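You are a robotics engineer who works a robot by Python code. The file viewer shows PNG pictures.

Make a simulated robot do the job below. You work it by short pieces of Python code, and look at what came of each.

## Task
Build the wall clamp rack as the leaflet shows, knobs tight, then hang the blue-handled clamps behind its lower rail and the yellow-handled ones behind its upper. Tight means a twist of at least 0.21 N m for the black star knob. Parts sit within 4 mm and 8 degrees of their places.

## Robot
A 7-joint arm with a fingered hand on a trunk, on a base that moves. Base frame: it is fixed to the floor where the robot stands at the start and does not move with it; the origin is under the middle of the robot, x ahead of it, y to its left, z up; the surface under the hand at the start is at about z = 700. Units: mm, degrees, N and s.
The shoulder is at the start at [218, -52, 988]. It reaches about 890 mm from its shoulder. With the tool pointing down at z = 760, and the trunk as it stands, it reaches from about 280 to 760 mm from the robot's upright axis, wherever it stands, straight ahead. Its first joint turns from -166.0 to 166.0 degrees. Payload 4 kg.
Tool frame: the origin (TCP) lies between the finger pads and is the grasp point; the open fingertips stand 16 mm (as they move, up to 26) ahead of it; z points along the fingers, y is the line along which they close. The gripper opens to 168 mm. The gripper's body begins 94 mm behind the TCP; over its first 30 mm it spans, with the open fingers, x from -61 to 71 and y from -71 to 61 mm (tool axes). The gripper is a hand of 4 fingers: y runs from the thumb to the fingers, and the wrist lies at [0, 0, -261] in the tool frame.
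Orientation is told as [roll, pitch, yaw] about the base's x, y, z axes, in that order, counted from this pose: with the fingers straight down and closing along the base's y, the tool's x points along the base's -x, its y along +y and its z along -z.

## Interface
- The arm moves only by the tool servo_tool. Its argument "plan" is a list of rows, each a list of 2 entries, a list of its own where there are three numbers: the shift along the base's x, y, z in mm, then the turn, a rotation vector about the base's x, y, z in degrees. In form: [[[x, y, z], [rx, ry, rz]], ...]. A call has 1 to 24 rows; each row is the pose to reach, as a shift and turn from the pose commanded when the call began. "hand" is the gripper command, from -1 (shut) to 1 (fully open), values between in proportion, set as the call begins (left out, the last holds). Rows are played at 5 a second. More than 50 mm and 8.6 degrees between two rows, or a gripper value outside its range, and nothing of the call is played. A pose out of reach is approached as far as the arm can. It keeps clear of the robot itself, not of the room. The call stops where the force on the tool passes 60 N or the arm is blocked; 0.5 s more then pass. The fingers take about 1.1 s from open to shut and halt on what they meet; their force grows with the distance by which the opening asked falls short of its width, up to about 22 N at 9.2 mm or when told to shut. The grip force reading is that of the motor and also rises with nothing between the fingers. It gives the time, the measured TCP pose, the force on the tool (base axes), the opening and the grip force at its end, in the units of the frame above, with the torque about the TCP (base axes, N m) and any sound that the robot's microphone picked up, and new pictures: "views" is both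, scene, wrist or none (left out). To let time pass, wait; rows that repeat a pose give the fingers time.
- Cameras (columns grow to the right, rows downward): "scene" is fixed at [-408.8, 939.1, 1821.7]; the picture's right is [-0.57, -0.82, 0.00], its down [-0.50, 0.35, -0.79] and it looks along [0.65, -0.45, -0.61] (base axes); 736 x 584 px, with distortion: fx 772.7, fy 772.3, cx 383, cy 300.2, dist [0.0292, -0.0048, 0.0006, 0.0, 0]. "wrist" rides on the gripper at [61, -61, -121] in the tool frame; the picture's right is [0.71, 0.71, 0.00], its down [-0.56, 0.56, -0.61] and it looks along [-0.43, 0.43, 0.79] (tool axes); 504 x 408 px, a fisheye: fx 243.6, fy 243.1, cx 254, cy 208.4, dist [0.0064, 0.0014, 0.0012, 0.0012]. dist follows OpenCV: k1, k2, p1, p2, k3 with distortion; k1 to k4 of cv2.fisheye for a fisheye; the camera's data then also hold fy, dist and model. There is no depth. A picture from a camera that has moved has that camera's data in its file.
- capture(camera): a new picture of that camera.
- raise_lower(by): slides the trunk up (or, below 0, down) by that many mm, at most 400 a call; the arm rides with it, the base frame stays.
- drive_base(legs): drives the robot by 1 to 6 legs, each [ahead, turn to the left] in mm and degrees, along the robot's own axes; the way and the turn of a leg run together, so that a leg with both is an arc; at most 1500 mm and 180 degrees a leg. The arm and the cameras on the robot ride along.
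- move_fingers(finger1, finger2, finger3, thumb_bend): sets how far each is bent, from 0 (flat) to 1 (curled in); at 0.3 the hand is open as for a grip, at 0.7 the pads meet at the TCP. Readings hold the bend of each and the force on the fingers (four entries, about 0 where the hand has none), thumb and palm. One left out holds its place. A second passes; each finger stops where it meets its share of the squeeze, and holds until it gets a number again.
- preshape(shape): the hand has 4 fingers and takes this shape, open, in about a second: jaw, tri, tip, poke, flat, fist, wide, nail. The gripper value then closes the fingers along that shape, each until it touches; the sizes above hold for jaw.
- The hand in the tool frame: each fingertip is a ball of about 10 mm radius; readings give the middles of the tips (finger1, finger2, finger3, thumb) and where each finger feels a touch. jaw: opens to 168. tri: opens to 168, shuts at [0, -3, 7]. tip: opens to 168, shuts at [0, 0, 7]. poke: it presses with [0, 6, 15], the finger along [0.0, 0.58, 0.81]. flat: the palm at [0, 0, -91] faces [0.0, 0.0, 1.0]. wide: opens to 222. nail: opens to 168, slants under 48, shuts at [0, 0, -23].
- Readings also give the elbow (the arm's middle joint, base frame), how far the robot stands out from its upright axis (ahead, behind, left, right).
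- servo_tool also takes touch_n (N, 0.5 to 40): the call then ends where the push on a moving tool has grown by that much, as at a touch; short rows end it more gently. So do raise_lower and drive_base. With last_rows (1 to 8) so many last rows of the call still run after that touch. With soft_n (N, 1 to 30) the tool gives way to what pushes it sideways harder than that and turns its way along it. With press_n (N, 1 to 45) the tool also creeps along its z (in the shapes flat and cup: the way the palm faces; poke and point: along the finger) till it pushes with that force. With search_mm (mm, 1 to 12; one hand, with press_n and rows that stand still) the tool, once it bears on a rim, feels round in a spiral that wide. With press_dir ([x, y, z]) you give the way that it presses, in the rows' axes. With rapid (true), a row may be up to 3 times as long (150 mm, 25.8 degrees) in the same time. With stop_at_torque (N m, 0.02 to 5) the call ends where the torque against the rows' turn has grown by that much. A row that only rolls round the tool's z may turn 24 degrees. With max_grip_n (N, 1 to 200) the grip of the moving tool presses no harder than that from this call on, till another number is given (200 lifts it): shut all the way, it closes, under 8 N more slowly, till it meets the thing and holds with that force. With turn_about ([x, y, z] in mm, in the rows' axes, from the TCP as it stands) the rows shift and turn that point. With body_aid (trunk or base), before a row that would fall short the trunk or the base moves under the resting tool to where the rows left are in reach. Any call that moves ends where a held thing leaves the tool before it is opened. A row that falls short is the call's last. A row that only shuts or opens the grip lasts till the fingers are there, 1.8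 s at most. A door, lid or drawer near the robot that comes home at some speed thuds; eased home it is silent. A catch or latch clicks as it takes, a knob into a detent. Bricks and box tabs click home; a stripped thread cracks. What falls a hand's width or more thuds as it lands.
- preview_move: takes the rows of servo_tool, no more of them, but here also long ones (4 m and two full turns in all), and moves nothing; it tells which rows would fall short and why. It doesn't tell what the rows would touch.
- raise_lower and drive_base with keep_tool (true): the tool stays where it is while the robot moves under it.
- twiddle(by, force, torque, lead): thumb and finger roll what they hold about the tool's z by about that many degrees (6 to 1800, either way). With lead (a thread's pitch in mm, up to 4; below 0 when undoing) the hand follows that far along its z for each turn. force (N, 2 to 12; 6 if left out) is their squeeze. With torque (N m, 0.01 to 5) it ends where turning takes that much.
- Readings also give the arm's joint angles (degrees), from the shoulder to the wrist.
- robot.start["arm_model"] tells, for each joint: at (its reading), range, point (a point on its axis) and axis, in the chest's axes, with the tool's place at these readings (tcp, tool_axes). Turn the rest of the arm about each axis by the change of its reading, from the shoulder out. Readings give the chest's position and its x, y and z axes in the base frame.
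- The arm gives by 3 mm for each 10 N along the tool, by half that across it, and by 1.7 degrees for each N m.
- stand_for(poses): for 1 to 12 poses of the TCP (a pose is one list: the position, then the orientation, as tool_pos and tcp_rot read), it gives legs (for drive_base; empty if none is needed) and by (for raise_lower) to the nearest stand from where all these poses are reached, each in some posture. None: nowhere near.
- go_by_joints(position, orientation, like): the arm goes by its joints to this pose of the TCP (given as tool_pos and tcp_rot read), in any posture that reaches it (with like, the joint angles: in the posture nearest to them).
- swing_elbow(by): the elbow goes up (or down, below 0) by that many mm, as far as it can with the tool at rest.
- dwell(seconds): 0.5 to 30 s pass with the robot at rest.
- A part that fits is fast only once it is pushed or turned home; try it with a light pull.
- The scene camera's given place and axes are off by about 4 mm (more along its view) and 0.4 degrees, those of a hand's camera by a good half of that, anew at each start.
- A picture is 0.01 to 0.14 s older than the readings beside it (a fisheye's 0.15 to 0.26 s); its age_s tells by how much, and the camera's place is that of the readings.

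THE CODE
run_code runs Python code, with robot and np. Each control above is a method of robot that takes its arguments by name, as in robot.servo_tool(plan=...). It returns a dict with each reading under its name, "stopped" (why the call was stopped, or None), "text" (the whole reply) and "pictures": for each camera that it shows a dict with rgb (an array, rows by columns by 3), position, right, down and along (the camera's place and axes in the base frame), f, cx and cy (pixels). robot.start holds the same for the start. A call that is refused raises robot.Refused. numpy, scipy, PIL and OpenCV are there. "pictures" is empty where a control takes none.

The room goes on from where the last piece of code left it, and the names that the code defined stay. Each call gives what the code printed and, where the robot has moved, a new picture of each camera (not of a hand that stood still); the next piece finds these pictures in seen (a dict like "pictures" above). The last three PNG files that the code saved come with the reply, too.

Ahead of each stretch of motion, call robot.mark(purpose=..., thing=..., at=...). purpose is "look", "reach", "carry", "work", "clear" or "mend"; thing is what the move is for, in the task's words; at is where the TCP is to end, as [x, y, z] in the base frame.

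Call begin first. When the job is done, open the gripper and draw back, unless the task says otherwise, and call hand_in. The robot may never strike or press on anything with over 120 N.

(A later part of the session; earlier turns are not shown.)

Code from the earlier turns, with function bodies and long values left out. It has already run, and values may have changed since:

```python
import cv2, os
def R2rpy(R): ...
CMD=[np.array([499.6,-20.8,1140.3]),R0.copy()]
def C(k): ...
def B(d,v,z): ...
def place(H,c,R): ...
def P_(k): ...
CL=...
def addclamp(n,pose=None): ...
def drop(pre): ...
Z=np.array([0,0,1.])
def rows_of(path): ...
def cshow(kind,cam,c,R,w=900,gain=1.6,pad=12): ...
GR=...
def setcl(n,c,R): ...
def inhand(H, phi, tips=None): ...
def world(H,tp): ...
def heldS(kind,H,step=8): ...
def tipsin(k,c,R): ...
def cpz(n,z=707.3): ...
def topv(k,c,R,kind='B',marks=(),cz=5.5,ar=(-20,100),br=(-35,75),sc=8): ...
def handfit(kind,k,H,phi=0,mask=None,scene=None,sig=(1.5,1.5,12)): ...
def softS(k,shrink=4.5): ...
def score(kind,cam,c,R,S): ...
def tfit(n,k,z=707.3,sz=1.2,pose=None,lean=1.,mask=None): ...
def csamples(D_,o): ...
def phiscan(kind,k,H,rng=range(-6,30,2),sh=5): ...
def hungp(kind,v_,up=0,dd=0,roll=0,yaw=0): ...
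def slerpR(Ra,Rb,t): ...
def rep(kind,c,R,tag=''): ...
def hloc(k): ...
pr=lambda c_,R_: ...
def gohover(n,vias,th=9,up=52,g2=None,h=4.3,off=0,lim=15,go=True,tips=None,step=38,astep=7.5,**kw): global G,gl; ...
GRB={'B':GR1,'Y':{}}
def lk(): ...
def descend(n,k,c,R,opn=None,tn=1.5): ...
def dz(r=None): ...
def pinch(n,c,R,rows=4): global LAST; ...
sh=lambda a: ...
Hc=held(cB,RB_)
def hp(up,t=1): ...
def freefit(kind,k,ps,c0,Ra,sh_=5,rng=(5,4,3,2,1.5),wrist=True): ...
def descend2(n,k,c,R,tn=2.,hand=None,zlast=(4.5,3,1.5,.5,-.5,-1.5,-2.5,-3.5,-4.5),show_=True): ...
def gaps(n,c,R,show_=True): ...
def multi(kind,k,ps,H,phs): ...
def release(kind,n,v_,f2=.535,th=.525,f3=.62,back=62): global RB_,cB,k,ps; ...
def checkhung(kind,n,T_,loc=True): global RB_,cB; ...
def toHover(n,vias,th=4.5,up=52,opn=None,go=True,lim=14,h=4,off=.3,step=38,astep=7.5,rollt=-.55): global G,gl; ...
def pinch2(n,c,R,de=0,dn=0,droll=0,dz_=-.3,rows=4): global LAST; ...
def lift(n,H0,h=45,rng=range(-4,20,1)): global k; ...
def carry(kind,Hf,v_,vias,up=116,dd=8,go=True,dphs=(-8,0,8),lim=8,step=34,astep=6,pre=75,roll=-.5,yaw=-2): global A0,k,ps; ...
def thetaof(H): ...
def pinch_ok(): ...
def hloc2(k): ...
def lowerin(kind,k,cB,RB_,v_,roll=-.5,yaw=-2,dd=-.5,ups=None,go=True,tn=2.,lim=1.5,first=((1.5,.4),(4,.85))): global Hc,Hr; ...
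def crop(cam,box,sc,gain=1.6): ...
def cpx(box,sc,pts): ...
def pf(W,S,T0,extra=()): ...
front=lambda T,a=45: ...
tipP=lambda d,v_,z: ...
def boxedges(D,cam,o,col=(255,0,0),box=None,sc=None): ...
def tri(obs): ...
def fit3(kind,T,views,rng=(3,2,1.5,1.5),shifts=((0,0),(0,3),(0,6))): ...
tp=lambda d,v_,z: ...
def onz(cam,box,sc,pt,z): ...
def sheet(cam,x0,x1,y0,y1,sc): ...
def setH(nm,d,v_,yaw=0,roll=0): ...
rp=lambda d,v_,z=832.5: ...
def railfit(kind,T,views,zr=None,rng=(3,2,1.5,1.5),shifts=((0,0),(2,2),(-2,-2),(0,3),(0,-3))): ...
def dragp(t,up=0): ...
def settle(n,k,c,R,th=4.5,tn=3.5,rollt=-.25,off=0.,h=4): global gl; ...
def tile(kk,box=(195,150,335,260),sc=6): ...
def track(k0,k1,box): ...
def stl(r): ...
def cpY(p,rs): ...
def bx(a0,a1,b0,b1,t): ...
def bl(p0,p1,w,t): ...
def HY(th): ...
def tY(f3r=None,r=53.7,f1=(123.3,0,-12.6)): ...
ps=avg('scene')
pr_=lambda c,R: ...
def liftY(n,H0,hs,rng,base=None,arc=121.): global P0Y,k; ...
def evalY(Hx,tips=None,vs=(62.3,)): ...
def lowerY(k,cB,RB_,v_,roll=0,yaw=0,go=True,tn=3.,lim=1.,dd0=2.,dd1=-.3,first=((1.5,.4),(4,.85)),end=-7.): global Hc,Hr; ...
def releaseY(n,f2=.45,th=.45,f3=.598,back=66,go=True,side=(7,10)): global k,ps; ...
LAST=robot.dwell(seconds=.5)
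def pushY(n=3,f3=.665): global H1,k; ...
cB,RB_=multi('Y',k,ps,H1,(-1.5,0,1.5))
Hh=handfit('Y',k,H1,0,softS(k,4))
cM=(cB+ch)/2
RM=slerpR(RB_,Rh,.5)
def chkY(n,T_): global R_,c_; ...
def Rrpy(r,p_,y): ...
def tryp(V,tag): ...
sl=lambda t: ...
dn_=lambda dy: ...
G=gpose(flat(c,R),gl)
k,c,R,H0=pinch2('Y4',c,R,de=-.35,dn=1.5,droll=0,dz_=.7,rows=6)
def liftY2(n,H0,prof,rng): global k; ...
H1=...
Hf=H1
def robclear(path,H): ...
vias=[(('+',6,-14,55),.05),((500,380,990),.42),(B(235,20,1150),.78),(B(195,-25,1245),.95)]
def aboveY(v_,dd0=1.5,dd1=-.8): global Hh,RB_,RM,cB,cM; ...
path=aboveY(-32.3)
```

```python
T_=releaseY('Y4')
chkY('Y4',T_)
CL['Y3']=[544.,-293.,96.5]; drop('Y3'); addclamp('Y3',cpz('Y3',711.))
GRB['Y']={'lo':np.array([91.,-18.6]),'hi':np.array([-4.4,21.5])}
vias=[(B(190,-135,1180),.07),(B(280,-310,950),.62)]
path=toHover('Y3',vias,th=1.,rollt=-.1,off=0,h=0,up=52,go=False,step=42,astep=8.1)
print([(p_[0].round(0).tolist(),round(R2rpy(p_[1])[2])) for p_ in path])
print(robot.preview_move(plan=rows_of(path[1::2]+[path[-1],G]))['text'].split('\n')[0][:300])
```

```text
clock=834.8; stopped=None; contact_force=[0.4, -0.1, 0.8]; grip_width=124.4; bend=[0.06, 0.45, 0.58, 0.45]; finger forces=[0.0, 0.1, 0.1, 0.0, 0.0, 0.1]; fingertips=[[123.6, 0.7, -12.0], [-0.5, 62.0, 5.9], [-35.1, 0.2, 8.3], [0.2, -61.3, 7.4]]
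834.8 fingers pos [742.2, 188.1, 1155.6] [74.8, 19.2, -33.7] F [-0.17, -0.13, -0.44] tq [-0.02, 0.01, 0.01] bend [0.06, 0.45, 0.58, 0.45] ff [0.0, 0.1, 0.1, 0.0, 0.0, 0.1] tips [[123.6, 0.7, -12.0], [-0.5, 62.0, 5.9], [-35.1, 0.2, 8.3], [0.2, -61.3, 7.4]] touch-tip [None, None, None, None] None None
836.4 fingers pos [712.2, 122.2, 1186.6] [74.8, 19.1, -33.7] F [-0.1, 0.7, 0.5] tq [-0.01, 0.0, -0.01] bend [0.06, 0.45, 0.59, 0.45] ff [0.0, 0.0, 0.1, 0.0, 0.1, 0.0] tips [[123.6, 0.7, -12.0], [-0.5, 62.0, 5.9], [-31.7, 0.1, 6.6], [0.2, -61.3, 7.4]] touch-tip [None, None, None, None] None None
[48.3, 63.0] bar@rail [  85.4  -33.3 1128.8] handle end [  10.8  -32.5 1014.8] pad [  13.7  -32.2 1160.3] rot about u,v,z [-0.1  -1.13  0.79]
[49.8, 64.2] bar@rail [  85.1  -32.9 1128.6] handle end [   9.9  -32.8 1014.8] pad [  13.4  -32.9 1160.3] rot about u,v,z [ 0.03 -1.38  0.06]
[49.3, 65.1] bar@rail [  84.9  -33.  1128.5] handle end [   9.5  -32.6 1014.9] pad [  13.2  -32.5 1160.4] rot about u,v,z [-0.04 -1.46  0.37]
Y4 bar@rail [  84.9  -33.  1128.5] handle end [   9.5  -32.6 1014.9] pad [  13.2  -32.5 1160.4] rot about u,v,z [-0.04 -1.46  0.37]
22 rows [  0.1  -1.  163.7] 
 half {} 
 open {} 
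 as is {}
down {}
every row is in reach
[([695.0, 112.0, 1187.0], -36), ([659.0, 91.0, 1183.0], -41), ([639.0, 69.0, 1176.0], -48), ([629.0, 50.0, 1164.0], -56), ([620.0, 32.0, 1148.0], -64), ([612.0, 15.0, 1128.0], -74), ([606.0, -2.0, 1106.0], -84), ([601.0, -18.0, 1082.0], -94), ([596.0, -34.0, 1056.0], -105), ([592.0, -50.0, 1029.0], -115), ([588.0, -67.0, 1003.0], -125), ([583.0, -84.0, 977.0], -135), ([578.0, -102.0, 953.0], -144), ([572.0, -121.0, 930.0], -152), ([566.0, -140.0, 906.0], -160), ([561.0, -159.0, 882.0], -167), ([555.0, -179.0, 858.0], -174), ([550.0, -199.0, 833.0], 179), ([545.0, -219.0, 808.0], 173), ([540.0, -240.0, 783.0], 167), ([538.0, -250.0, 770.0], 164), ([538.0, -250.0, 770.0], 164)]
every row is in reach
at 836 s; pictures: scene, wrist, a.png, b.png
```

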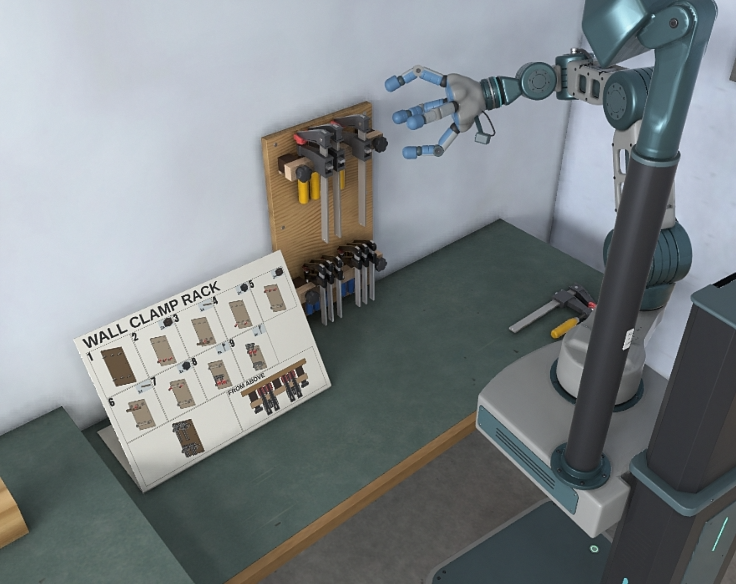

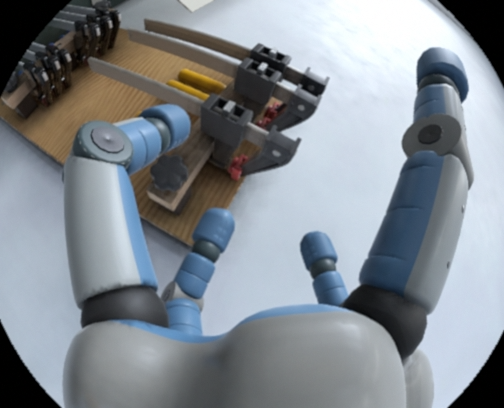

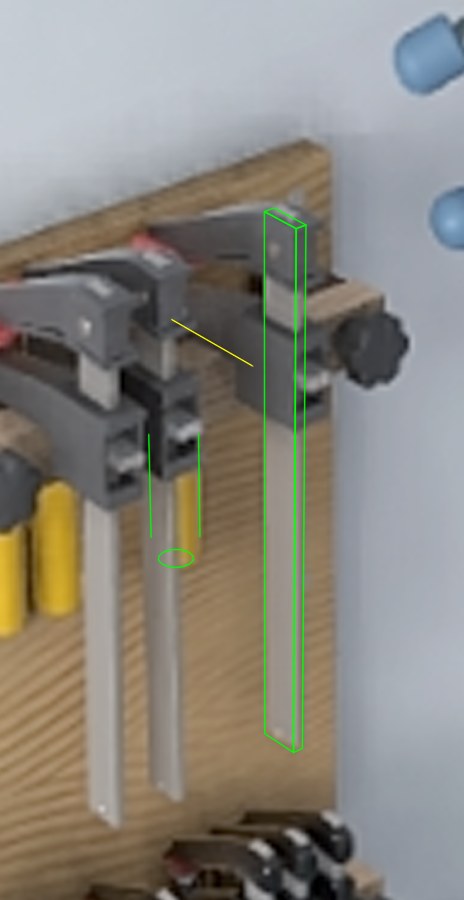

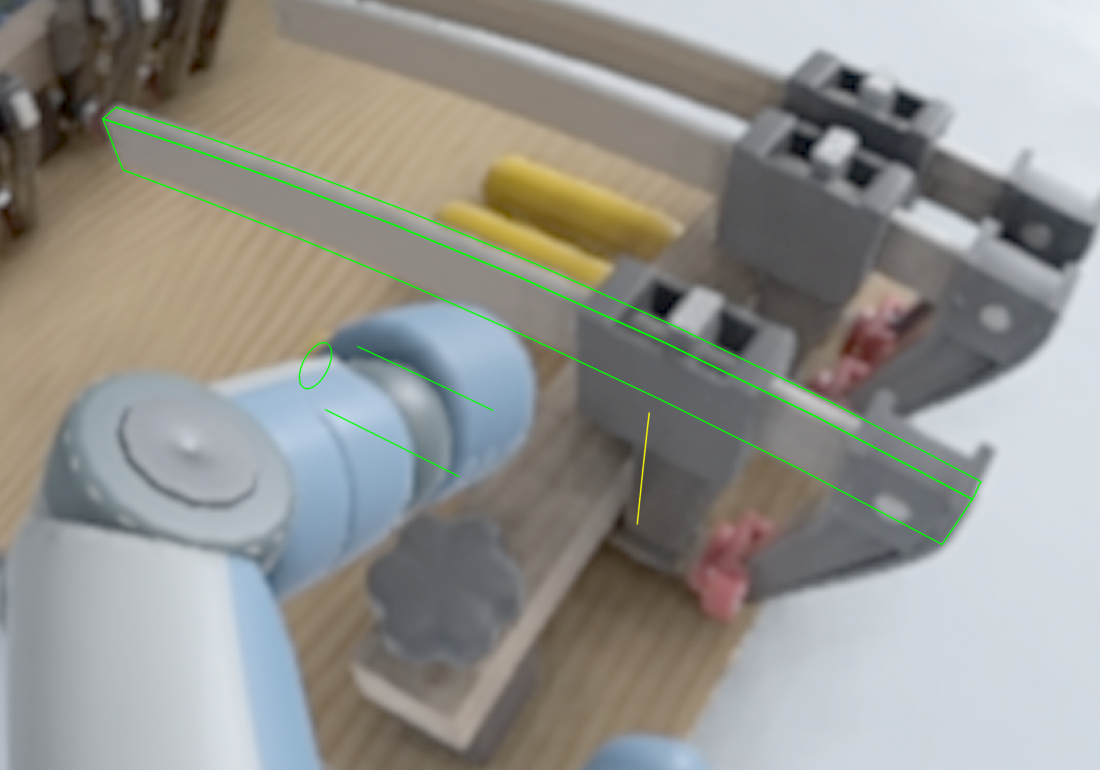

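```python
toHover('Y3',vias,th=1.,rollt=-.1,off=0,h=0,up=52,step=42,astep=8.1)
print(LAST['joint angles'])
k=lk(); c,R=tfit('Y3',k,z=711.,mask=softS(k,4))
cv2.imwrite('b.png',cshow('Y',C(k),c,R,1000,1.9).im[...,::-1])
s_=score('Y',C(k),c,R,softS(k,4)); print(s_)
if np.linalg.norm(c[:2]-CL['Y3'][:2])<5 and s_>35:
    setcl('Y3',c,R); drop('Y3'); addclamp('Y3',cpz('Y3',711.))
    k,c,R=descend2('Y3',k,c,R,tn=2.5,zlast=(4.5,3,1.5,.5,-.3,-1,-1.7))
```

```text
22 rows [  0.1  -1.  163.7] 
 half {} 
 open {} 
 as is {}
down {}
every row is in reach
841.1 tip pos [537.0, -250.8, 768.9] [0.1, -1.2, 163.7] F [0.7, -0.4, 0.1] tq [0.0, 0.0, 0.0] bend [0.05, 0.45, 0.04, 0.45] ff [0.1, 0.0, 0.1, 0.0, 0.1, 0.1] tips [[123.5, 0.5, -12.2], [0.2, 62.0, 6.8], [-124.2, -0.2, -12.6], [0.2, -61.3, 7.4]] touch-tip [None, None, None, None] None None
[75.2, -46.6, 35.7, 112.1, 0.3, 33.3, 77.5]
   fisheye {'bar': (18, 0.47), 'cross': (8, 0.71), 'handle': (1, 0.35), 'neck': (6, 0.05), 'tail': (5, 0.07)}
Y3 w198 [ 543.65 -290.99  711.88] 96.9 [ 0.19 -0.1 ]
40.60336587083349
844.9 stopped in row 12: the force on the tool changed by as much as was asked; the commanded pose now lies on the row's line, as far along as the tool got F [ 0.26 -0.33 -0.5 ] tq 0.011 tcp [ 335.55 -447.22  716.5 ] fk [ 335.24 -447.94  717.45] [  8.1  89.3 165.3] [74.1, -45.6, 44.1, 111.4, 0.3, 25.1, 77.6] [0.1, 0.0, 0.0, 0.0, 0.6, 0.0] None
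844.9 tip pos [537.3, -246.9, 716.5] [0.1, -0.7, 163.7] F [0.3, -0.3, -0.5] tq [0.04, -0.01, 0.01] bend [0.05, 0.45, 0.04, 0.45] ff [0.1, 0.0, 0.0, 0.0, 0.6, 0.0] tips [[123.5, 0.5, -12.2], [0.2, 62.0, 6.8], [-124.2, -0.2, -12.6], [0.2, -61.3, 7.4]] touch-tip [None, None, None, [6.2, -4.9, 9.5]] stopped in row 12: the force on the tool changed by as much as was asked; the commanded pose now lies on the row's line, as far along as the tool got None
   fisheye {'bar': (21, 0.16), 'cross': (9, 0.29), 'hend': (3, 0.46), 'neck': (6, 0.26), 'tail': (2, 0.45)}
Y3 w199 [ 544.32 -291.    713.  ] 96.4 [-0.29  0.49]
thumb gap,n,c 9.7 0.5 -3.3  f2 gap,n,c 10.2 0.4 -3.4
at 845 s; pictures: scene, wrist, b.png, a.png
```

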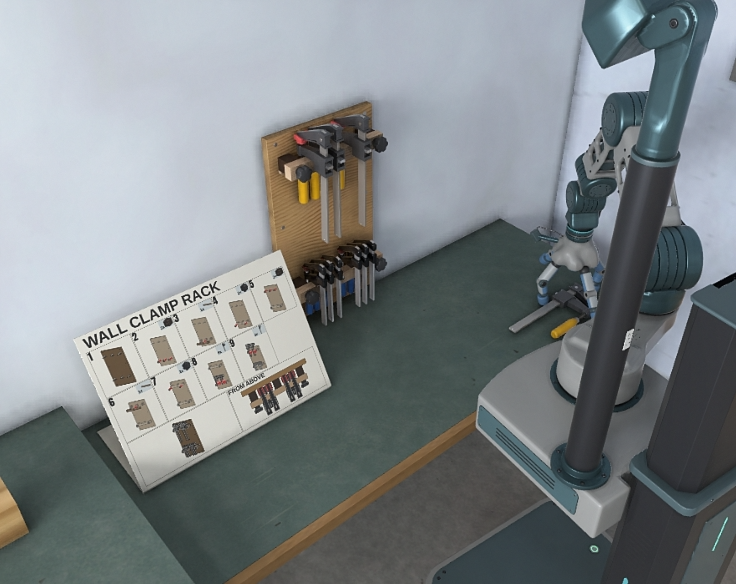

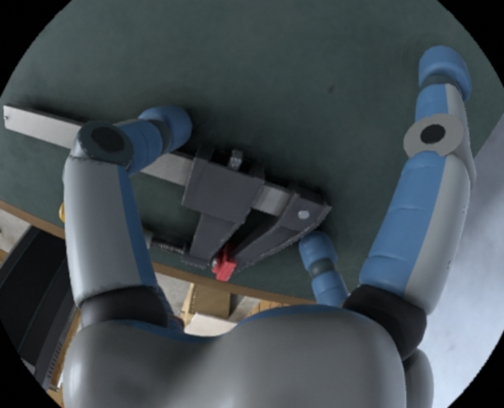

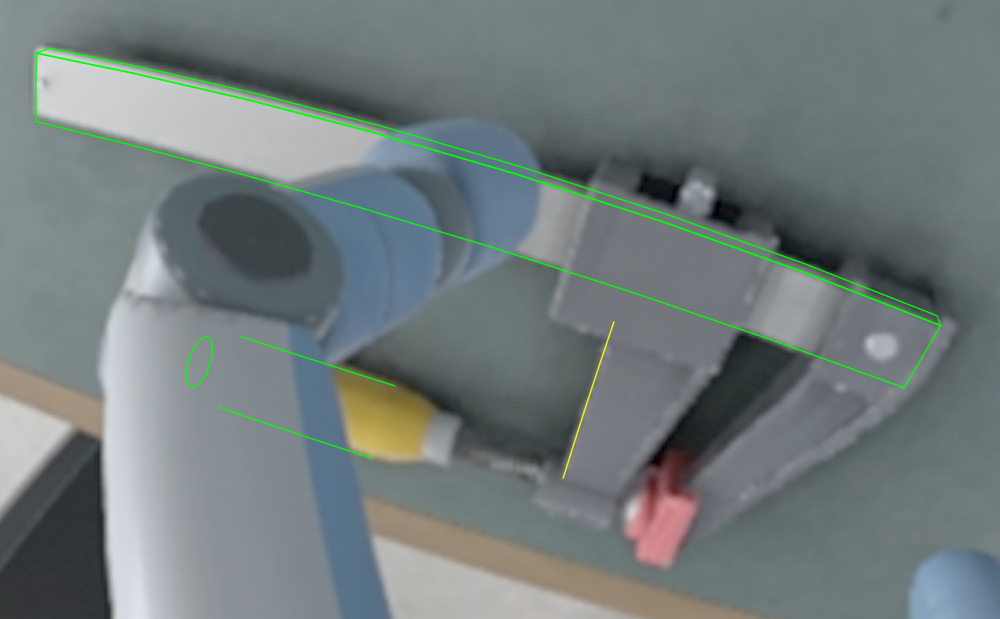

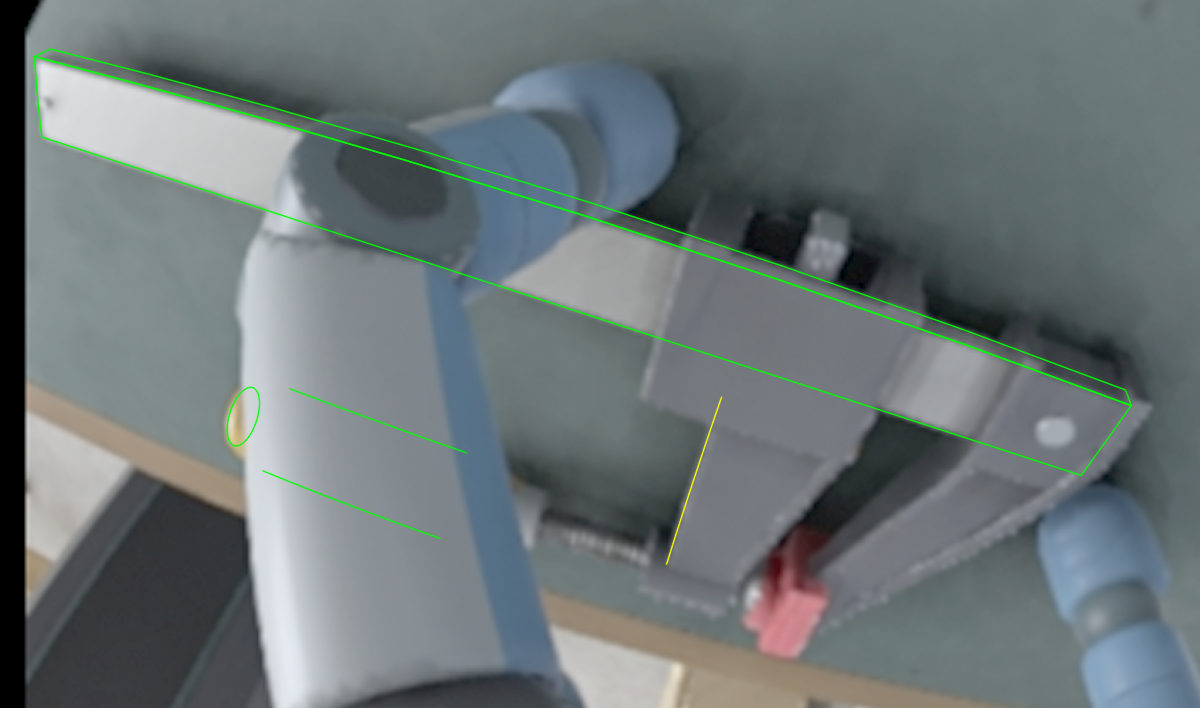

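```python
c,R=tfit('Y3',k,z=710.4,sz=.2,pose=(c-Z*2,R),mask=softS(k,5)); t=tipsin(k,c,R); g={**GR['Y'],**GRB['Y']}
e=(g['hi']-g['lo'])/np.linalg.norm(g['hi']-g['lo']); nn=np.array([e[1],-e[0]])
print('thumb gap,n,c',round((g['lo']-t[3,:2])@e,1),round((t[3,:2]-g['lo'])@nn,1),t[3,2],' f2 gap,n,c',round((t[1,:2]-g['hi'])@e,1),round((t[1,:2]-g['hi'])@nn,1),t[1,2])
cv2.imwrite('a.png',topv(k,c,R,'Y',marks=(g['lo'],g['hi']),cz=8,ar=(-30,130),br=(-45,95),sc=7)[...,::-1])
```

```text
fisheye {'bar': (20, 0.08), 'cross': (9, 0.18), 'hend': (3, 0.39), 'neck': (6, 0.08), 'tail': (2, 0.21)}
Y3 w199 [ 542.37 -290.78  710.  ] 96.1 [0.28 0.72]
thumb gap,n,c 9.9 -0.8 -1.1  f2 gap,n,c 10.0 -1.7 -0.4
at 845 s; pictures: a.png
```

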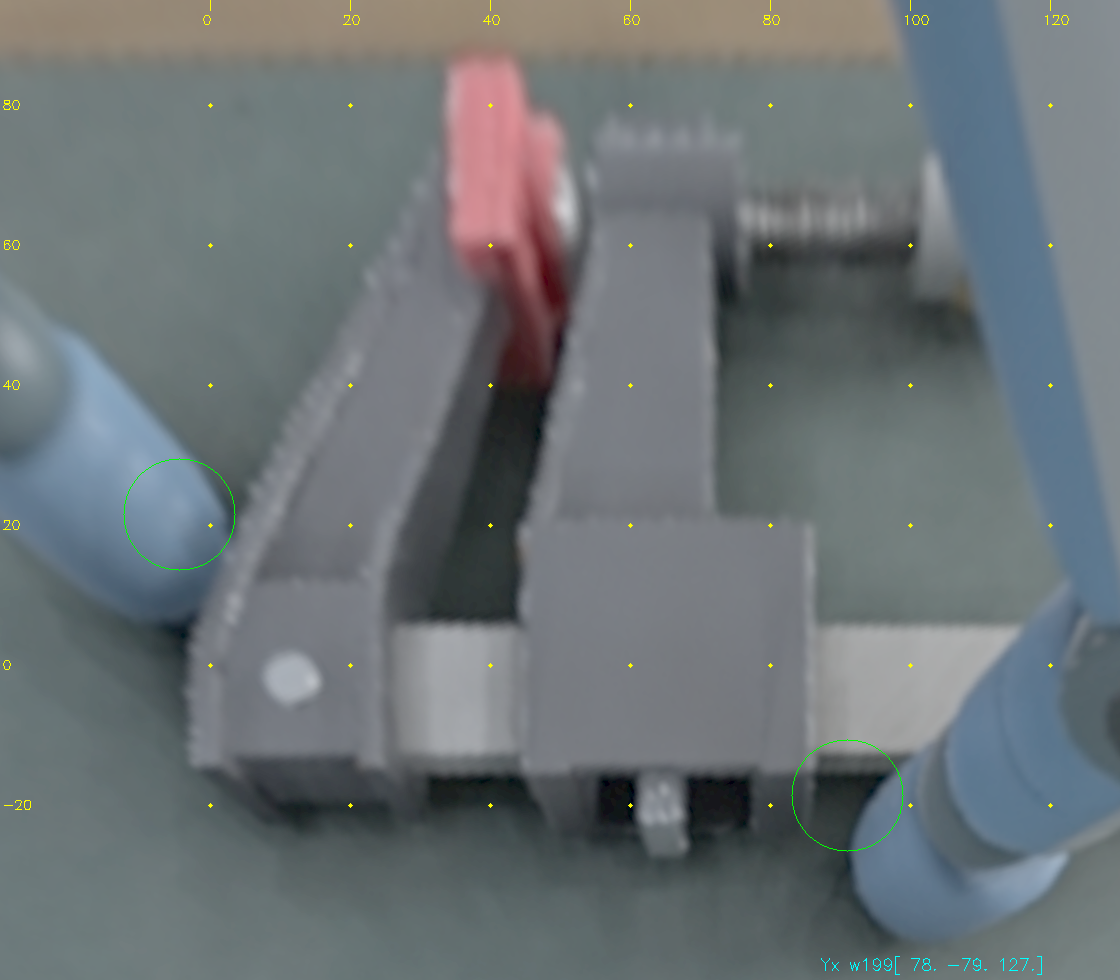

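```python
k,c,R,H0=pinch2('Y3',c,R,de=0,dn=1.5,droll=0,dz_=.8,rows=6); ok_=pinch_ok(); print(ok_)
if ok_:
    H1=liftY2('Y3',H0,[(4,0,0),(11,.4,0),(20,1.4,0),(30,3,0),(41,5.5,0),(52,8,0),(62,8,0),(71,4,1),(78,-3,2.5),(83,-11,4),(85,-17,5),(85,-19,5.5),(85,-19,5.5)],range(18,42,1))
```

```text
846.5 tip pos [536.2, -247.3, 717.8] [0.3, -0.7, 163.7] F [0.48, 0.31, 0.23] tq [-0.08, 0.04, 0.0] bend [0.14, 0.5, 0.14, 0.5] ff [0.1, 20.6, 0.0, 0.0, 21.6, 0.0] tips [[114.3, 0.4, -5.1], [0.3, 51.1, 6.0], [-113.5, 0.2, -3.6], [-0.6, -50.5, 6.1]] touch-tip [None, [-0.8, -5.6, 0.0], None, [1.7, 6.1, 0.6]] None None
   fisheye {'bar': (21, 0.16), 'cross': (8, 0.24), 'handle': (1, 0.23), 'hend': (3, 0.39), 'neck': (6, 0.05), 'tail': (2, 0.2)}
Y3 w200 [ 542.18 -291.12  710.22] 96.0 [0.32 0.62]
tips [[-4.1, 20.8, 1.3], [90.3, -16.9, 0.7]] apart 101.6
True
every row is in reach
849.3 tip pos [554.6, -251.1, 802.8] [0.4, -0.7, 169.2] F [0.0, -0.1, -4.3] tq [-0.12, -0.12, 0.02] bend [0.27, 0.5, 0.21, 0.5] ff [0.1, 20.5, 0.0, 0.0, 25.2, 0.0] tips [[98.1, 0.4, 4.4], [0.3, 51.1, 6.0], [-104.5, 0.0, 2.1], [0.7, -50.0, 5.7]] touch-tip [None, [-0.5, -6.6, 0.9], None, [0.1, 4.6, -0.2]] None None
[72.3, -44.2, 31.3, 110.3, 0.8, 38.9, 72.1]
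[(18, 9), (19, 10), (20, 10), (21, 12), (22, 15), (23, 14), (24, 17), (25, 18), (26, 20), (27, 22), (28, 23), (29, 22), (30, 31), (31, 31), (32, 26), (33, 19), (34, 14), (35, 14), (36, 14), (37, 14), (38, 12), (39, 12), (40, 12), (41, 13)]
   fisheye {'bar': (13, 0.29), 'cross': (8, 0.2), 'handle': (1, 0.24), 'neck': (6, 0.31), 'tail': (3, 0.33)}
w201 theta 31.2 clamp incline [-12.2 -26.4] tips [[-3.6, 24.1, 0.2], [88.2, -18.3, -0.0]]
handle end [ 389.01 -335.18  735.57] tail [513.37 -62.58 750.95]
at 849 s; pictures: scene, wrist, a.png
```

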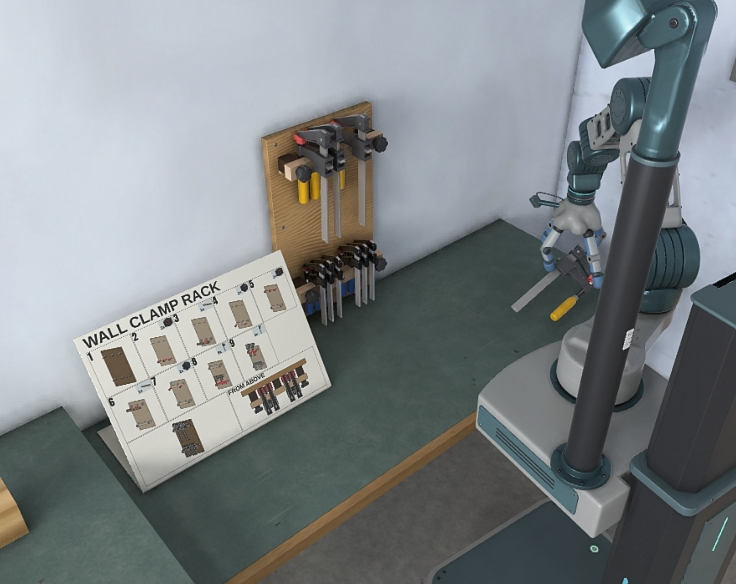

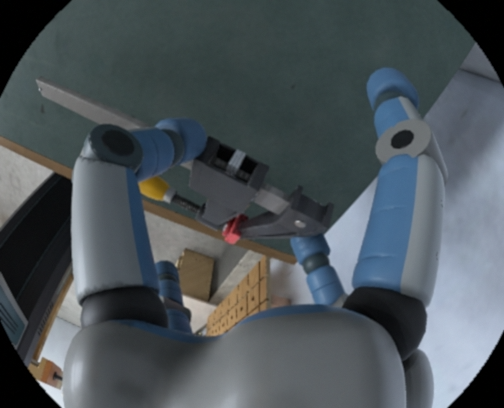

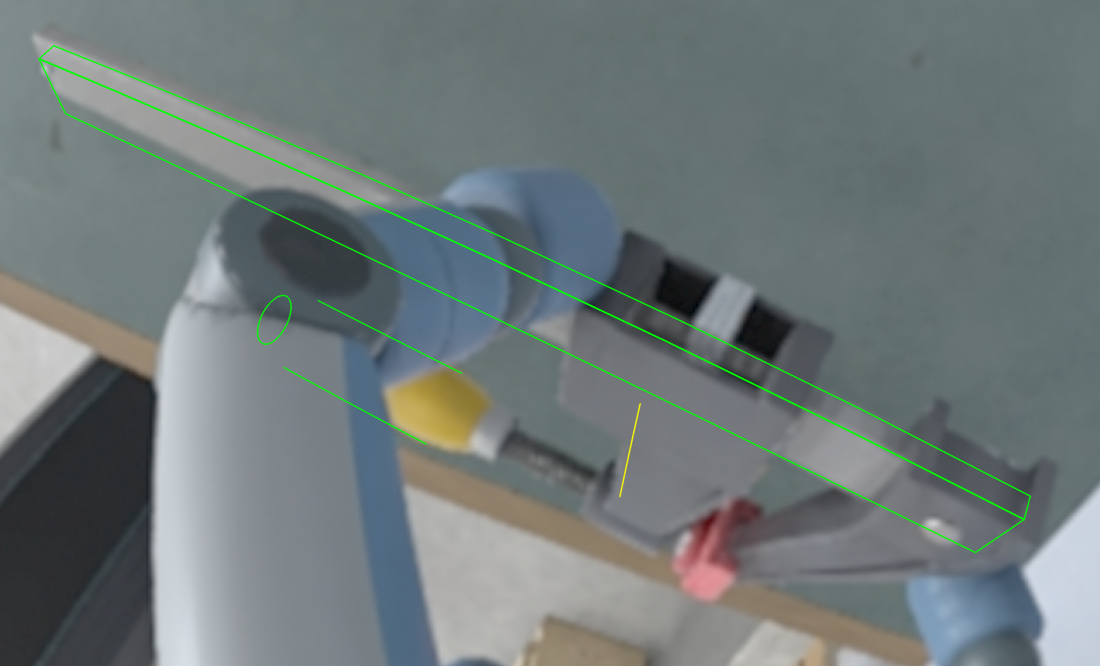

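```python
pushY(3,.69)
evalY(H1,None,(-62.3,))
```

```text
clock=850.5; stopped=None; contact_force=[-0.1, -0.7, -3.3]; grip_width=118.5; bend=[0.06, 0.5, 0.39, 0.5]; finger forces=[0.1, 20.1, 0.1, 0.0, 24.8, 0.0]; fingertips=[[123.2, 0.2, -12.1], [0.3, 51.1, 6.0], [-73.3, -0.5, 14.0], [-0.4, -51.0, 5.9]]
850.5 fingers pos [554.5, -251.2, 802.7] [0.4, -0.8, 169.1] F [0.21, -0.23, -4.36] tq [-0.11, -0.09, 0.0] bend [0.06, 0.5, 0.39, 0.5] ff [0.1, 20.1, 0.1, 0.0, 24.8, 0.0] tips [[123.2, 0.2, -12.1], [0.3, 51.1, 6.0], [-73.3, -0.5, 14.0], [-0.4, -51.0, 5.9]] touch-tip [None, [0.2, -6.3, 0.8], None, [1.2, 5.3, 0.1]] None None
clock=851.5; stopped=None; contact_force=[-0.1, 0.0, -4.4]; grip_width=119.2; bend=[0.06, 0.5, 0.53, 0.5]; finger forces=[0.0, 20.0, 0.3, 0.0, 25.2, 0.0]; fingertips=[[123.2, 0.2, -12.1], [0.3, 51.1, 6.0], [-41.1, -0.2, 14.6], [-0.4, -51.0, 5.9]]
851.5 fingers pos [554.5, -251.2, 802.7] [0.4, -0.8, 169.1] F [0.13, 0.21, -4.33] tq [-0.06, -0.09, 0.0] bend [0.06, 0.5, 0.53, 0.5] ff [0.0, 20.0, 0.3, 0.0, 25.2, 0.0] tips [[123.2, 0.2, -12.1], [0.3, 51.1, 6.0], [-41.1, -0.2, 14.6], [-0.4, -51.0, 5.9]] touch-tip [None, [-0.3, -7.1, 1.7], None, [0.8, 5.1, 0.0]] None None
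clock=852.4; stopped=None; contact_force=[0.6, -0.2, -4.7]; grip_width=119.2; bend=[0.06, 0.5, 0.58, 0.5]; finger forces=[0.0, 20.3, 1.4, 0.0, 28.1, 0.1]; fingertips=[[123.2, 0.2, -12.1], [0.3, 51.1, 6.0], [-31.8, 0.3, 12.7], [-0.4, -51.0, 5.9]]
852.4 fingers pos [554.5, -251.2, 802.7] [0.4, -0.8, 169.3] F [-0.24, -0.38, -4.41] tq [-0.08, -0.11, 0.02] bend [0.06, 0.5, 0.58, 0.5] ff [0.0, 20.3, 1.4, 0.0, 28.1, 0.1] tips [[123.2, 0.2, -12.1], [0.3, 51.1, 6.0], [-31.8, 0.3, 12.7], [-0.4, -51.0, 5.9]] touch-tip [None, [-0.5, -5.9, 0.7], [5.4, -0.3, 6.1], [-1.3, 4.1, 2.0]] None None
[(26, 15), (27, 18), (28, 19), (29, 20), (30, 21), (31, 21), (32, 22), (33, 23), (34, 33), (35, 38), (36, 35), (37, 26), (38, 18), (39, 14), (40, 14), (41, 14), (42, 15), (43, 14), (44, 15), (45, 14), (46, 12), (47, 14), (48, 12), (49, 11), (50, 12), (51, 10), (52, 9), (53, 11), (54, 9), (55, 9)]
   fisheye {'bar': (18, 0.18), 'cross': (8, 0.15), 'handle': (1, 0.05), 'neck': (6, 0.19), 'tail': (5, 0.2)}
w202 theta 35.3 clamp incline [-12.5 -30. ] tips [[-4.2, 22.8, 0.5], [90.2, -16.0, 0.2]]
handle end z 730.525322091333 tail [521.46 -61.3  749.56] [[-0.2, -98.8, -56.2], [-4.2, 22.8, 0.5], [54.3, 31.0, 13.2], [90.2, -16.0, 0.2]]
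-62.3 35.3 {'Y4fj': (11.1, 'f4t'), 'Y4col': (9.0, 'f4t'), 'RU': (2.7, 'f3d'), 'NUR': (1.7, 'f3d'), 'Y4fj2': (11.9, 'f2t'), 'studUR': (13.0, 'f3d')} [(11, array([ 68.01, -57.14,  23.68,  72.61, -72.72,  10.73,  12.81])), (8, array([ 47.14, -29.18,  17.99, 104.72, -75.74,   5.78, -13.48]))]
at 852 s; pictures: scene, wrist, a.png
```

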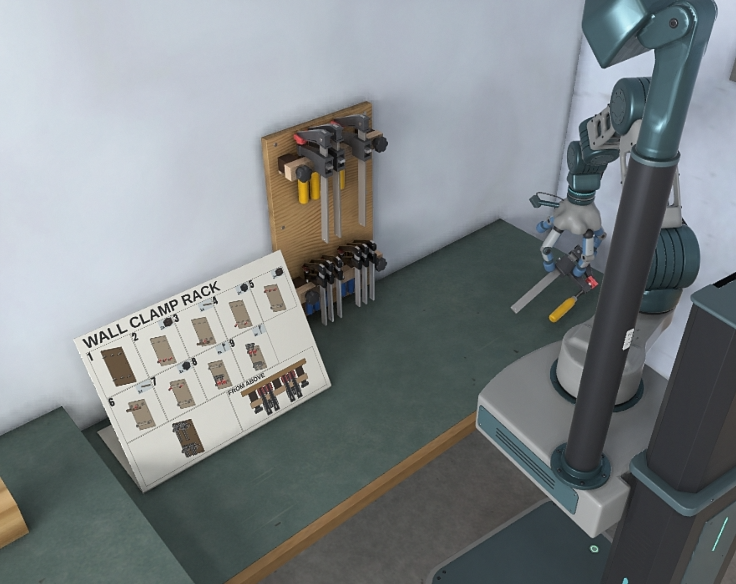

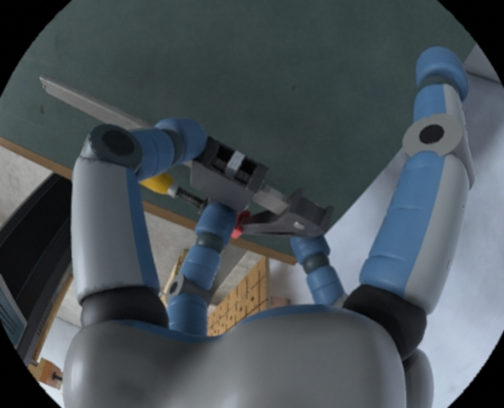

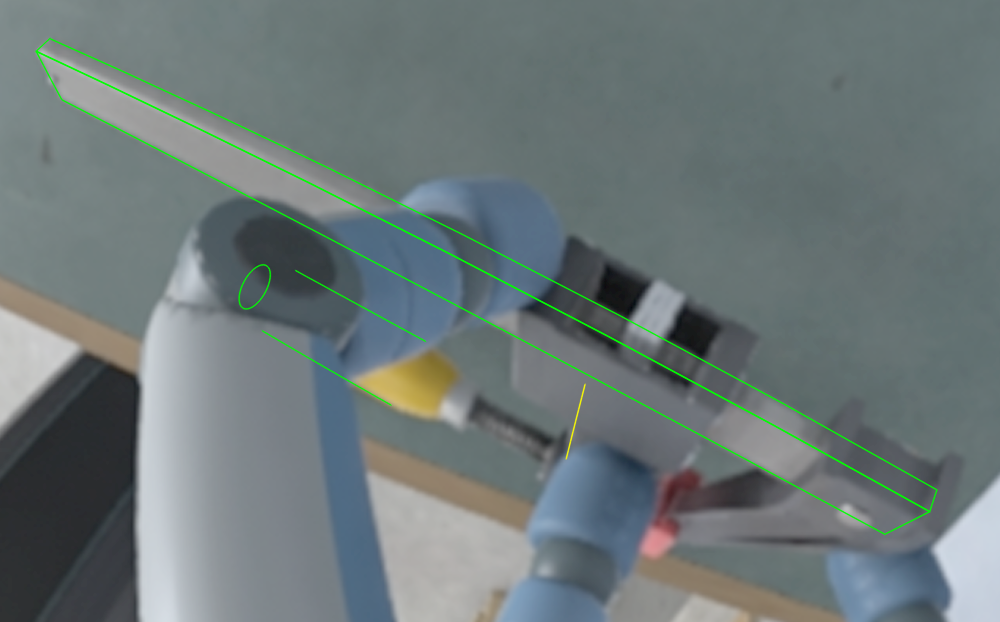

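```python
Hf=inhand(H1,2)
vias=[(('+',10,6,55),.05),((600,-120,1010),.5),(B(205,-140,1175),.84),(B(188,-95,1250),.96)]
path=carry('Y',Hf,-66.5,vias,up=128,dd=10,go=False,dphs=(-3,0,3),step=36,astep=6.6,pre=75,roll=0,yaw=0)
print(robclear(path,Hf)); print([p_[0].round(0).tolist() for p_ in path])
dn=[place(Hf,*hungp('Y',-62.3,up,0,0,0)) for up in(100,50,-5)]
print(robot.preview_move(plan=rows_of(path[1::2]+[path[-1]]+dn))['text'].split('\n')[0][:300])
```

```text
29 rows 152
clear {'NUR': (14.7, 'held', 26), 'Y4fj': (16.3, 'held', 23), 'Y4col': (15.9, 'held', 23), 'Y4fj2': (16.5, 'held', 23), 'Y4arm': (19.4, 'held', np.float64(23.5)), 'RU': (11.9, 'held', np.float64(24.5)), 'SU1': (13.4, 'held', 25), 'Y4pad': (18.5, 'held', np.float64(24.5)), 'board': (13.1, 'held', 25), 'Y4boss': (21.3, 'held', 26)}
clear {'Y4fj': (11.2, 'held', 23), 'Y4col': (9.9, 'held', 23), 'Y4bar': (17.4, 'held', 23), 'Y4fj2': (11.2, 'held', 23), 'Y4arm': (13.4, 'held', np.float64(23.5)), 'RU': (11.8, 'held', np.float64(24.5)), 'SU1': (16.1, 'held', 25), 'Y4pad': (12.7, 'held', np.float64(24.5)), 'Y4boss': (15.4, 'held', 26), 'board': (13.0, 'held', 26), 'NUR': (17.2, 'held', 25)}
clear {'Y4fj': (5.7, 'held', 23), 'Y4col': (3.9, 'held', 23), 'Y4pin': (20.7, 'held', np.float64(22.5)), 'Y4bar': (11.4, 'held', 23), 'Y4fj2': (5.9, 'held', 23), 'Y4arm': (7.5, 'held', np.float64(23.5)), 'RU': (11.9, 'held', np.float64(24.5)), 'Y4pad': (6.9, 'held', np.float64(24.5)), 'Y4boss': (9.6, 'held', 25), 'board': (13.1, 'held', 25), 'SU1': (19.9, 'held', 26), 'NUR': (20.1, 'held', 26)}
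every row is in reach
[(374, 765, 743), (371, 796, 772), (364, 812, 787), (358, 824, 799), (352, 832, 808), (346, 839, 815), (341, 843, 820), (336, 857, 826), (332, 860, 831), (329, 862, 838), (328, 866, 845), (328, 871, 855), (329, 878, 867), (332, 887, 878), (336, 897, 888), (341, 908, 900), (348, 921, 914), (357, 935, 928), (368, 950, 945), (382, 967, 962), (397, 985, 982), (412, 1006, 1004), (429, 1030, 1028), (446, 1233, 1055), (456, 1261, 1084), (486, 1267, 1090), (521, 1266, 1089), (538, 1265, 1088), (538, 1265, 1088)]
[[557.0, -250.0, 819.0], [563.0, -247.0, 853.0], [568.0, -241.0, 876.0], [572.0, -234.0, 894.0], [576.0, -225.0, 909.0], [579.0, -215.0, 923.0], [582.0, -204.0, 935.0], [585.0, -191.0, 947.0], [588.0, -178.0, 958.0], [591.0, -164.0, 970.0], [594.0, -149.0, 982.0], [597.0, -134.0, 996.0], [600.0, -118.0, 1012.0], [604.0, -99.0, 1029.0], [608.0, -77.0, 1048.0], [612.0, -52.0, 1067.0], [616.0, -25.0, 1087.0], [620.0, 2.0, 1108.0], [624.0, 28.0, 1129.0], [628.0, 52.0, 1152.0], [632.0, 73.0, 1175.0], [636.0, 90.0, 1199.0], [639.0, 105.0, 1226.0], [645.0, 122.0, 1253.0], [652.0, 140.0, 1282.0], [681.0, 150.0, 1288.0], [715.0, 153.0, 1287.0], [733.0, 154.0, 1286.0], [733.0, 154.0, 1286.0]]
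every row is in reach
at 852 s; pictures: scene, wrist
```

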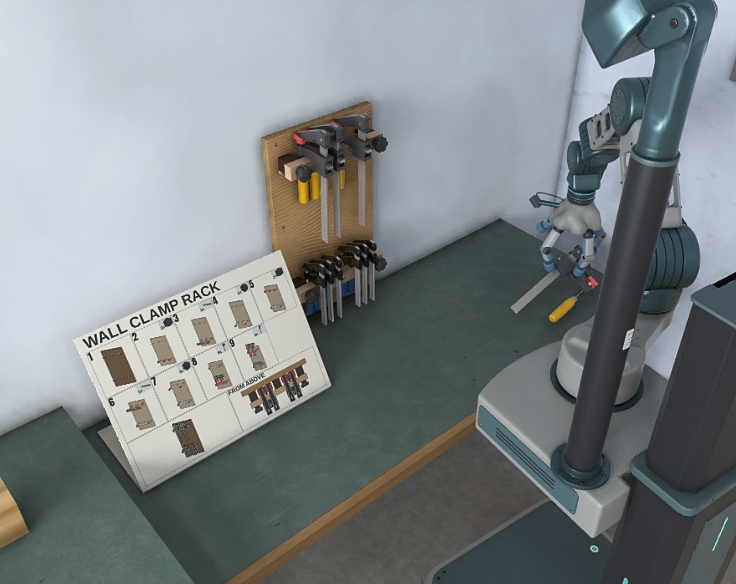

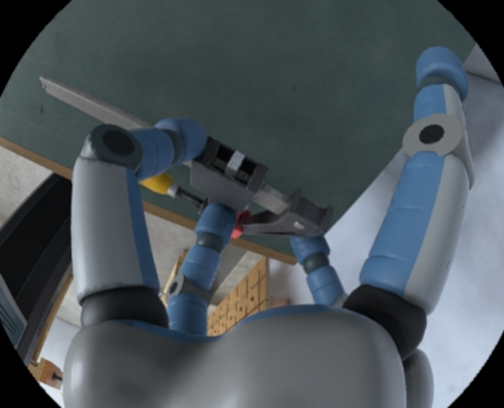

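```python
carry('Y',Hf,-68,vias,up=128,dd=10,dphs=(-3,0,3),step=36,astep=6.6,pre=75,roll=0,yaw=0,lim=3)
ph=phiscan('Y',k,H0,range(28,50,1)); H1=handfit('Y',k,H0,ph,softS(k,4))
path=aboveY(-62.3)
```

```text
28 rows 152
clear {'NUR': (13.6, 'held', 25), 'Y4fj': (17.9, 'held', 22), 'Y4fj2': (18.2, 'held', 22), 'Y4col': (17.4, 'held', 22), 'RU': (11.9, 'held', np.float64(23.5)), 'Y4arm': (20.9, 'held', np.float64(22.5)), 'SU1': (12.9, 'held', 24), 'Y4pad': (20.0, 'held', np.float64(23.5)), 'board': (13.1, 'held', 24)}
clear {'NUR': (16.1, 'held', 25), 'Y4fj': (12.8, 'held', 22), 'Y4col': (11.5, 'held', 22), 'Y4bar': (19.0, 'held', 22), 'Y4fj2': (12.9, 'held', 22), 'Y4arm': (15.0, 'held', np.float64(22.5)), 'RU': (11.8, 'held', np.float64(23.5)), 'SU1': (15.3, 'held', 24), 'Y4pad': (14.2, 'held', np.float64(23.5)), 'board': (13.0, 'held', 25), 'Y4boss': (16.9, 'held', 25)}
clear {'Y4fj': (7.3, 'held', 22), 'Y4col': (5.5, 'held', 22), 'Y4bar': (13.0, 'held', 22), 'Y4fj2': (7.6, 'held', 22), 'Y4pin': (21.5, 'held', np.float64(21.5)), 'Y4arm': (9.0, 'held', np.float64(22.5)), 'RU': (11.9, 'held', np.float64(23.5)), 'Y4pad': (8.4, 'held', np.float64(23.5)), 'Y4boss': (11.1, 'held', 25), 'SU1': (18.9, 'held', 25), 'board': (13.1, 'held', 24), 'NUR': (18.8, 'held', 24)}
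every row is in reach
859.1 fingers pos [735.1, 151.3, 1287.2] [76.2, 17.9, -33.1] F [0.6, -0.2, -4.7] tq [-0.03, 0.1, 0.03] bend [0.06, 0.51, 0.57, 0.5] ff [0.0, 19.5, 1.5, 0.1, 27.0, 0.1] tips [[123.2, 0.2, -12.1], [-0.3, 50.3, 5.8], [-34.1, -0.3, 14.1], [-0.4, -51.0, 5.9]] touch-tip [None, [0.8, -6.4, 1.4], [4.7, 0.3, 6.2], [0.3, 4.0, 1.5]] None None
[62.3, -49.2, 19.0, 67.7, -75.2, 13.9, 21.5]
[(28, 16), (29, 19), (30, 19), (31, 14), (32, 13), (33, 19), (34, 33), (35, 35), (36, 29), (37, 24), (38, 18), (39, 12), (40, 10), (41, 10), (42, 10), (43, 15), (44, 15), (45, 14), (46, 14), (47, 15), (48, 19), (49, 17)]
   fisheye {'bar': (22, 0.15), 'cross': (9, 0.33), 'neck': (6, 0.13), 'tail': (5, 0.13)}
w203 theta 32.3 clamp incline [-57.3  -0.2] tips [[-4.3, 21.7, 1.0], [89.6, -16.3, 1.9]]
   fisheye {'bar': (23, 0.11), 'cross': (6, 0.91), 'handle': (1, 1.04), 'neck': (6, 0.59), 'tail': (5, 0.28)}
   radial {'bar': (30, 0.08), 'cross': (9, 0.59), 'handle': (15, 0.17), 'hend': (2, 0.66), 'neck': (6, 0.35), 'tail': (4, 0.85)}
both bar@rail [  95.7  -69.4 1259.1] handle end [  23.8  -75.5 1143.4] pad [  23.3  -73.1 1288.9] rot about u,v,z [-0.98  0.15 -3.31]
-1.5 theta 33.9 score 40.5 60.5 [[-3.3, 23.7, 0.5], [55.9, 34.7, 12.4], [90.5, -14.6, 0.4]]
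   fisheye {'bar': (23, 0.1), 'cross': (6, 0.91), 'handle': (1, 1.04), 'neck': (6, 0.59), 'tail': (5, 0.28)}
   radial {'bar': (30, 0.08), 'cross': (9, 0.59), 'handle': (15, 0.17), 'hend': (2, 0.62), 'neck': (6, 0.32), 'tail': (4, 0.85)}
both bar@rail [  95.7  -69.4 1259.1] handle end [  23.8  -75.5 1143.4] pad [  23.3  -73.  1288.9] rot about u,v,z [-0.98  0.16 -3.29]
0 theta 33.9 score 40.4 60.6 [[-3.3, 23.7, 0.5], [55.9, 34.7, 12.4], [90.5, -14.6, 0.4]]
   fisheye {'bar': (23, 0.1), 'cross': (6, 0.9), 'handle': (2, 1.01), 'neck': (6, 0.6), 'tail': (5, 0.29)}
   radial {'bar': (30, 0.08), 'cross': (9, 0.58), 'handle': (15, 0.18), 'hend': (2, 0.61), 'neck': (6, 0.35), 'tail': (4, 0.83)}
both bar@rail [  95.8  -69.4 1259.1] handle end [  23.8  -75.3 1143.4] pad [  23.4  -72.8 1288.9] rot about u,v,z [-0.98  0.16 -3.1 ]
1.5 theta 34.1 score 40.5 59.6 [[-3.3, 23.7, 0.6], [55.9, 34.7, 12.6], [90.5, -14.6, 0.4]]
BEST bar@rail [  95.7  -69.4 1259.1] handle end [  23.8  -75.5 1143.4] pad [  23.3  -73.1 1288.9] rot about u,v,z [-0.98  0.15 -3.31]
   fisheye {'bar': (22, 0.15), 'cross': (9, 0.28), 'neck': (6, 0.1), 'tail': (5, 0.1)}
w203 theta 32.3 clamp incline [-57.3  -0.2] tips [[-4.3, 22.0, 0.9], [89.6, -16.1, 1.8]]
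hand only bar@rail [  94.1  -68.6 1258.1] handle end [  22.5  -77.  1142.4] pad [  21.8  -74.3 1287.9] rot about u,v,z [-1.06  0.21 -4.99]
mean bar@rail [  94.9  -69.  1258.6] handle end [  23.1  -76.3 1142.9] pad [  22.6  -73.7 1288.4] rot about u,v,z [-1.02  0.18 -4.15]
22 up0 128.6 {'board': (1.3, 'held', 15.0), 'RU': (0.9, 'held', 15.0), 'NUR': (6.2, 'f3d', 15.0)}
hand only {'Y4col': (9.9, 'f4t'), 'RU': (2.5, 'f3d'), 'NUR': (3.5, 'f3d')}
every row is in reach
at 859 s; pictures: scene, wrist, a.png, b.png
```

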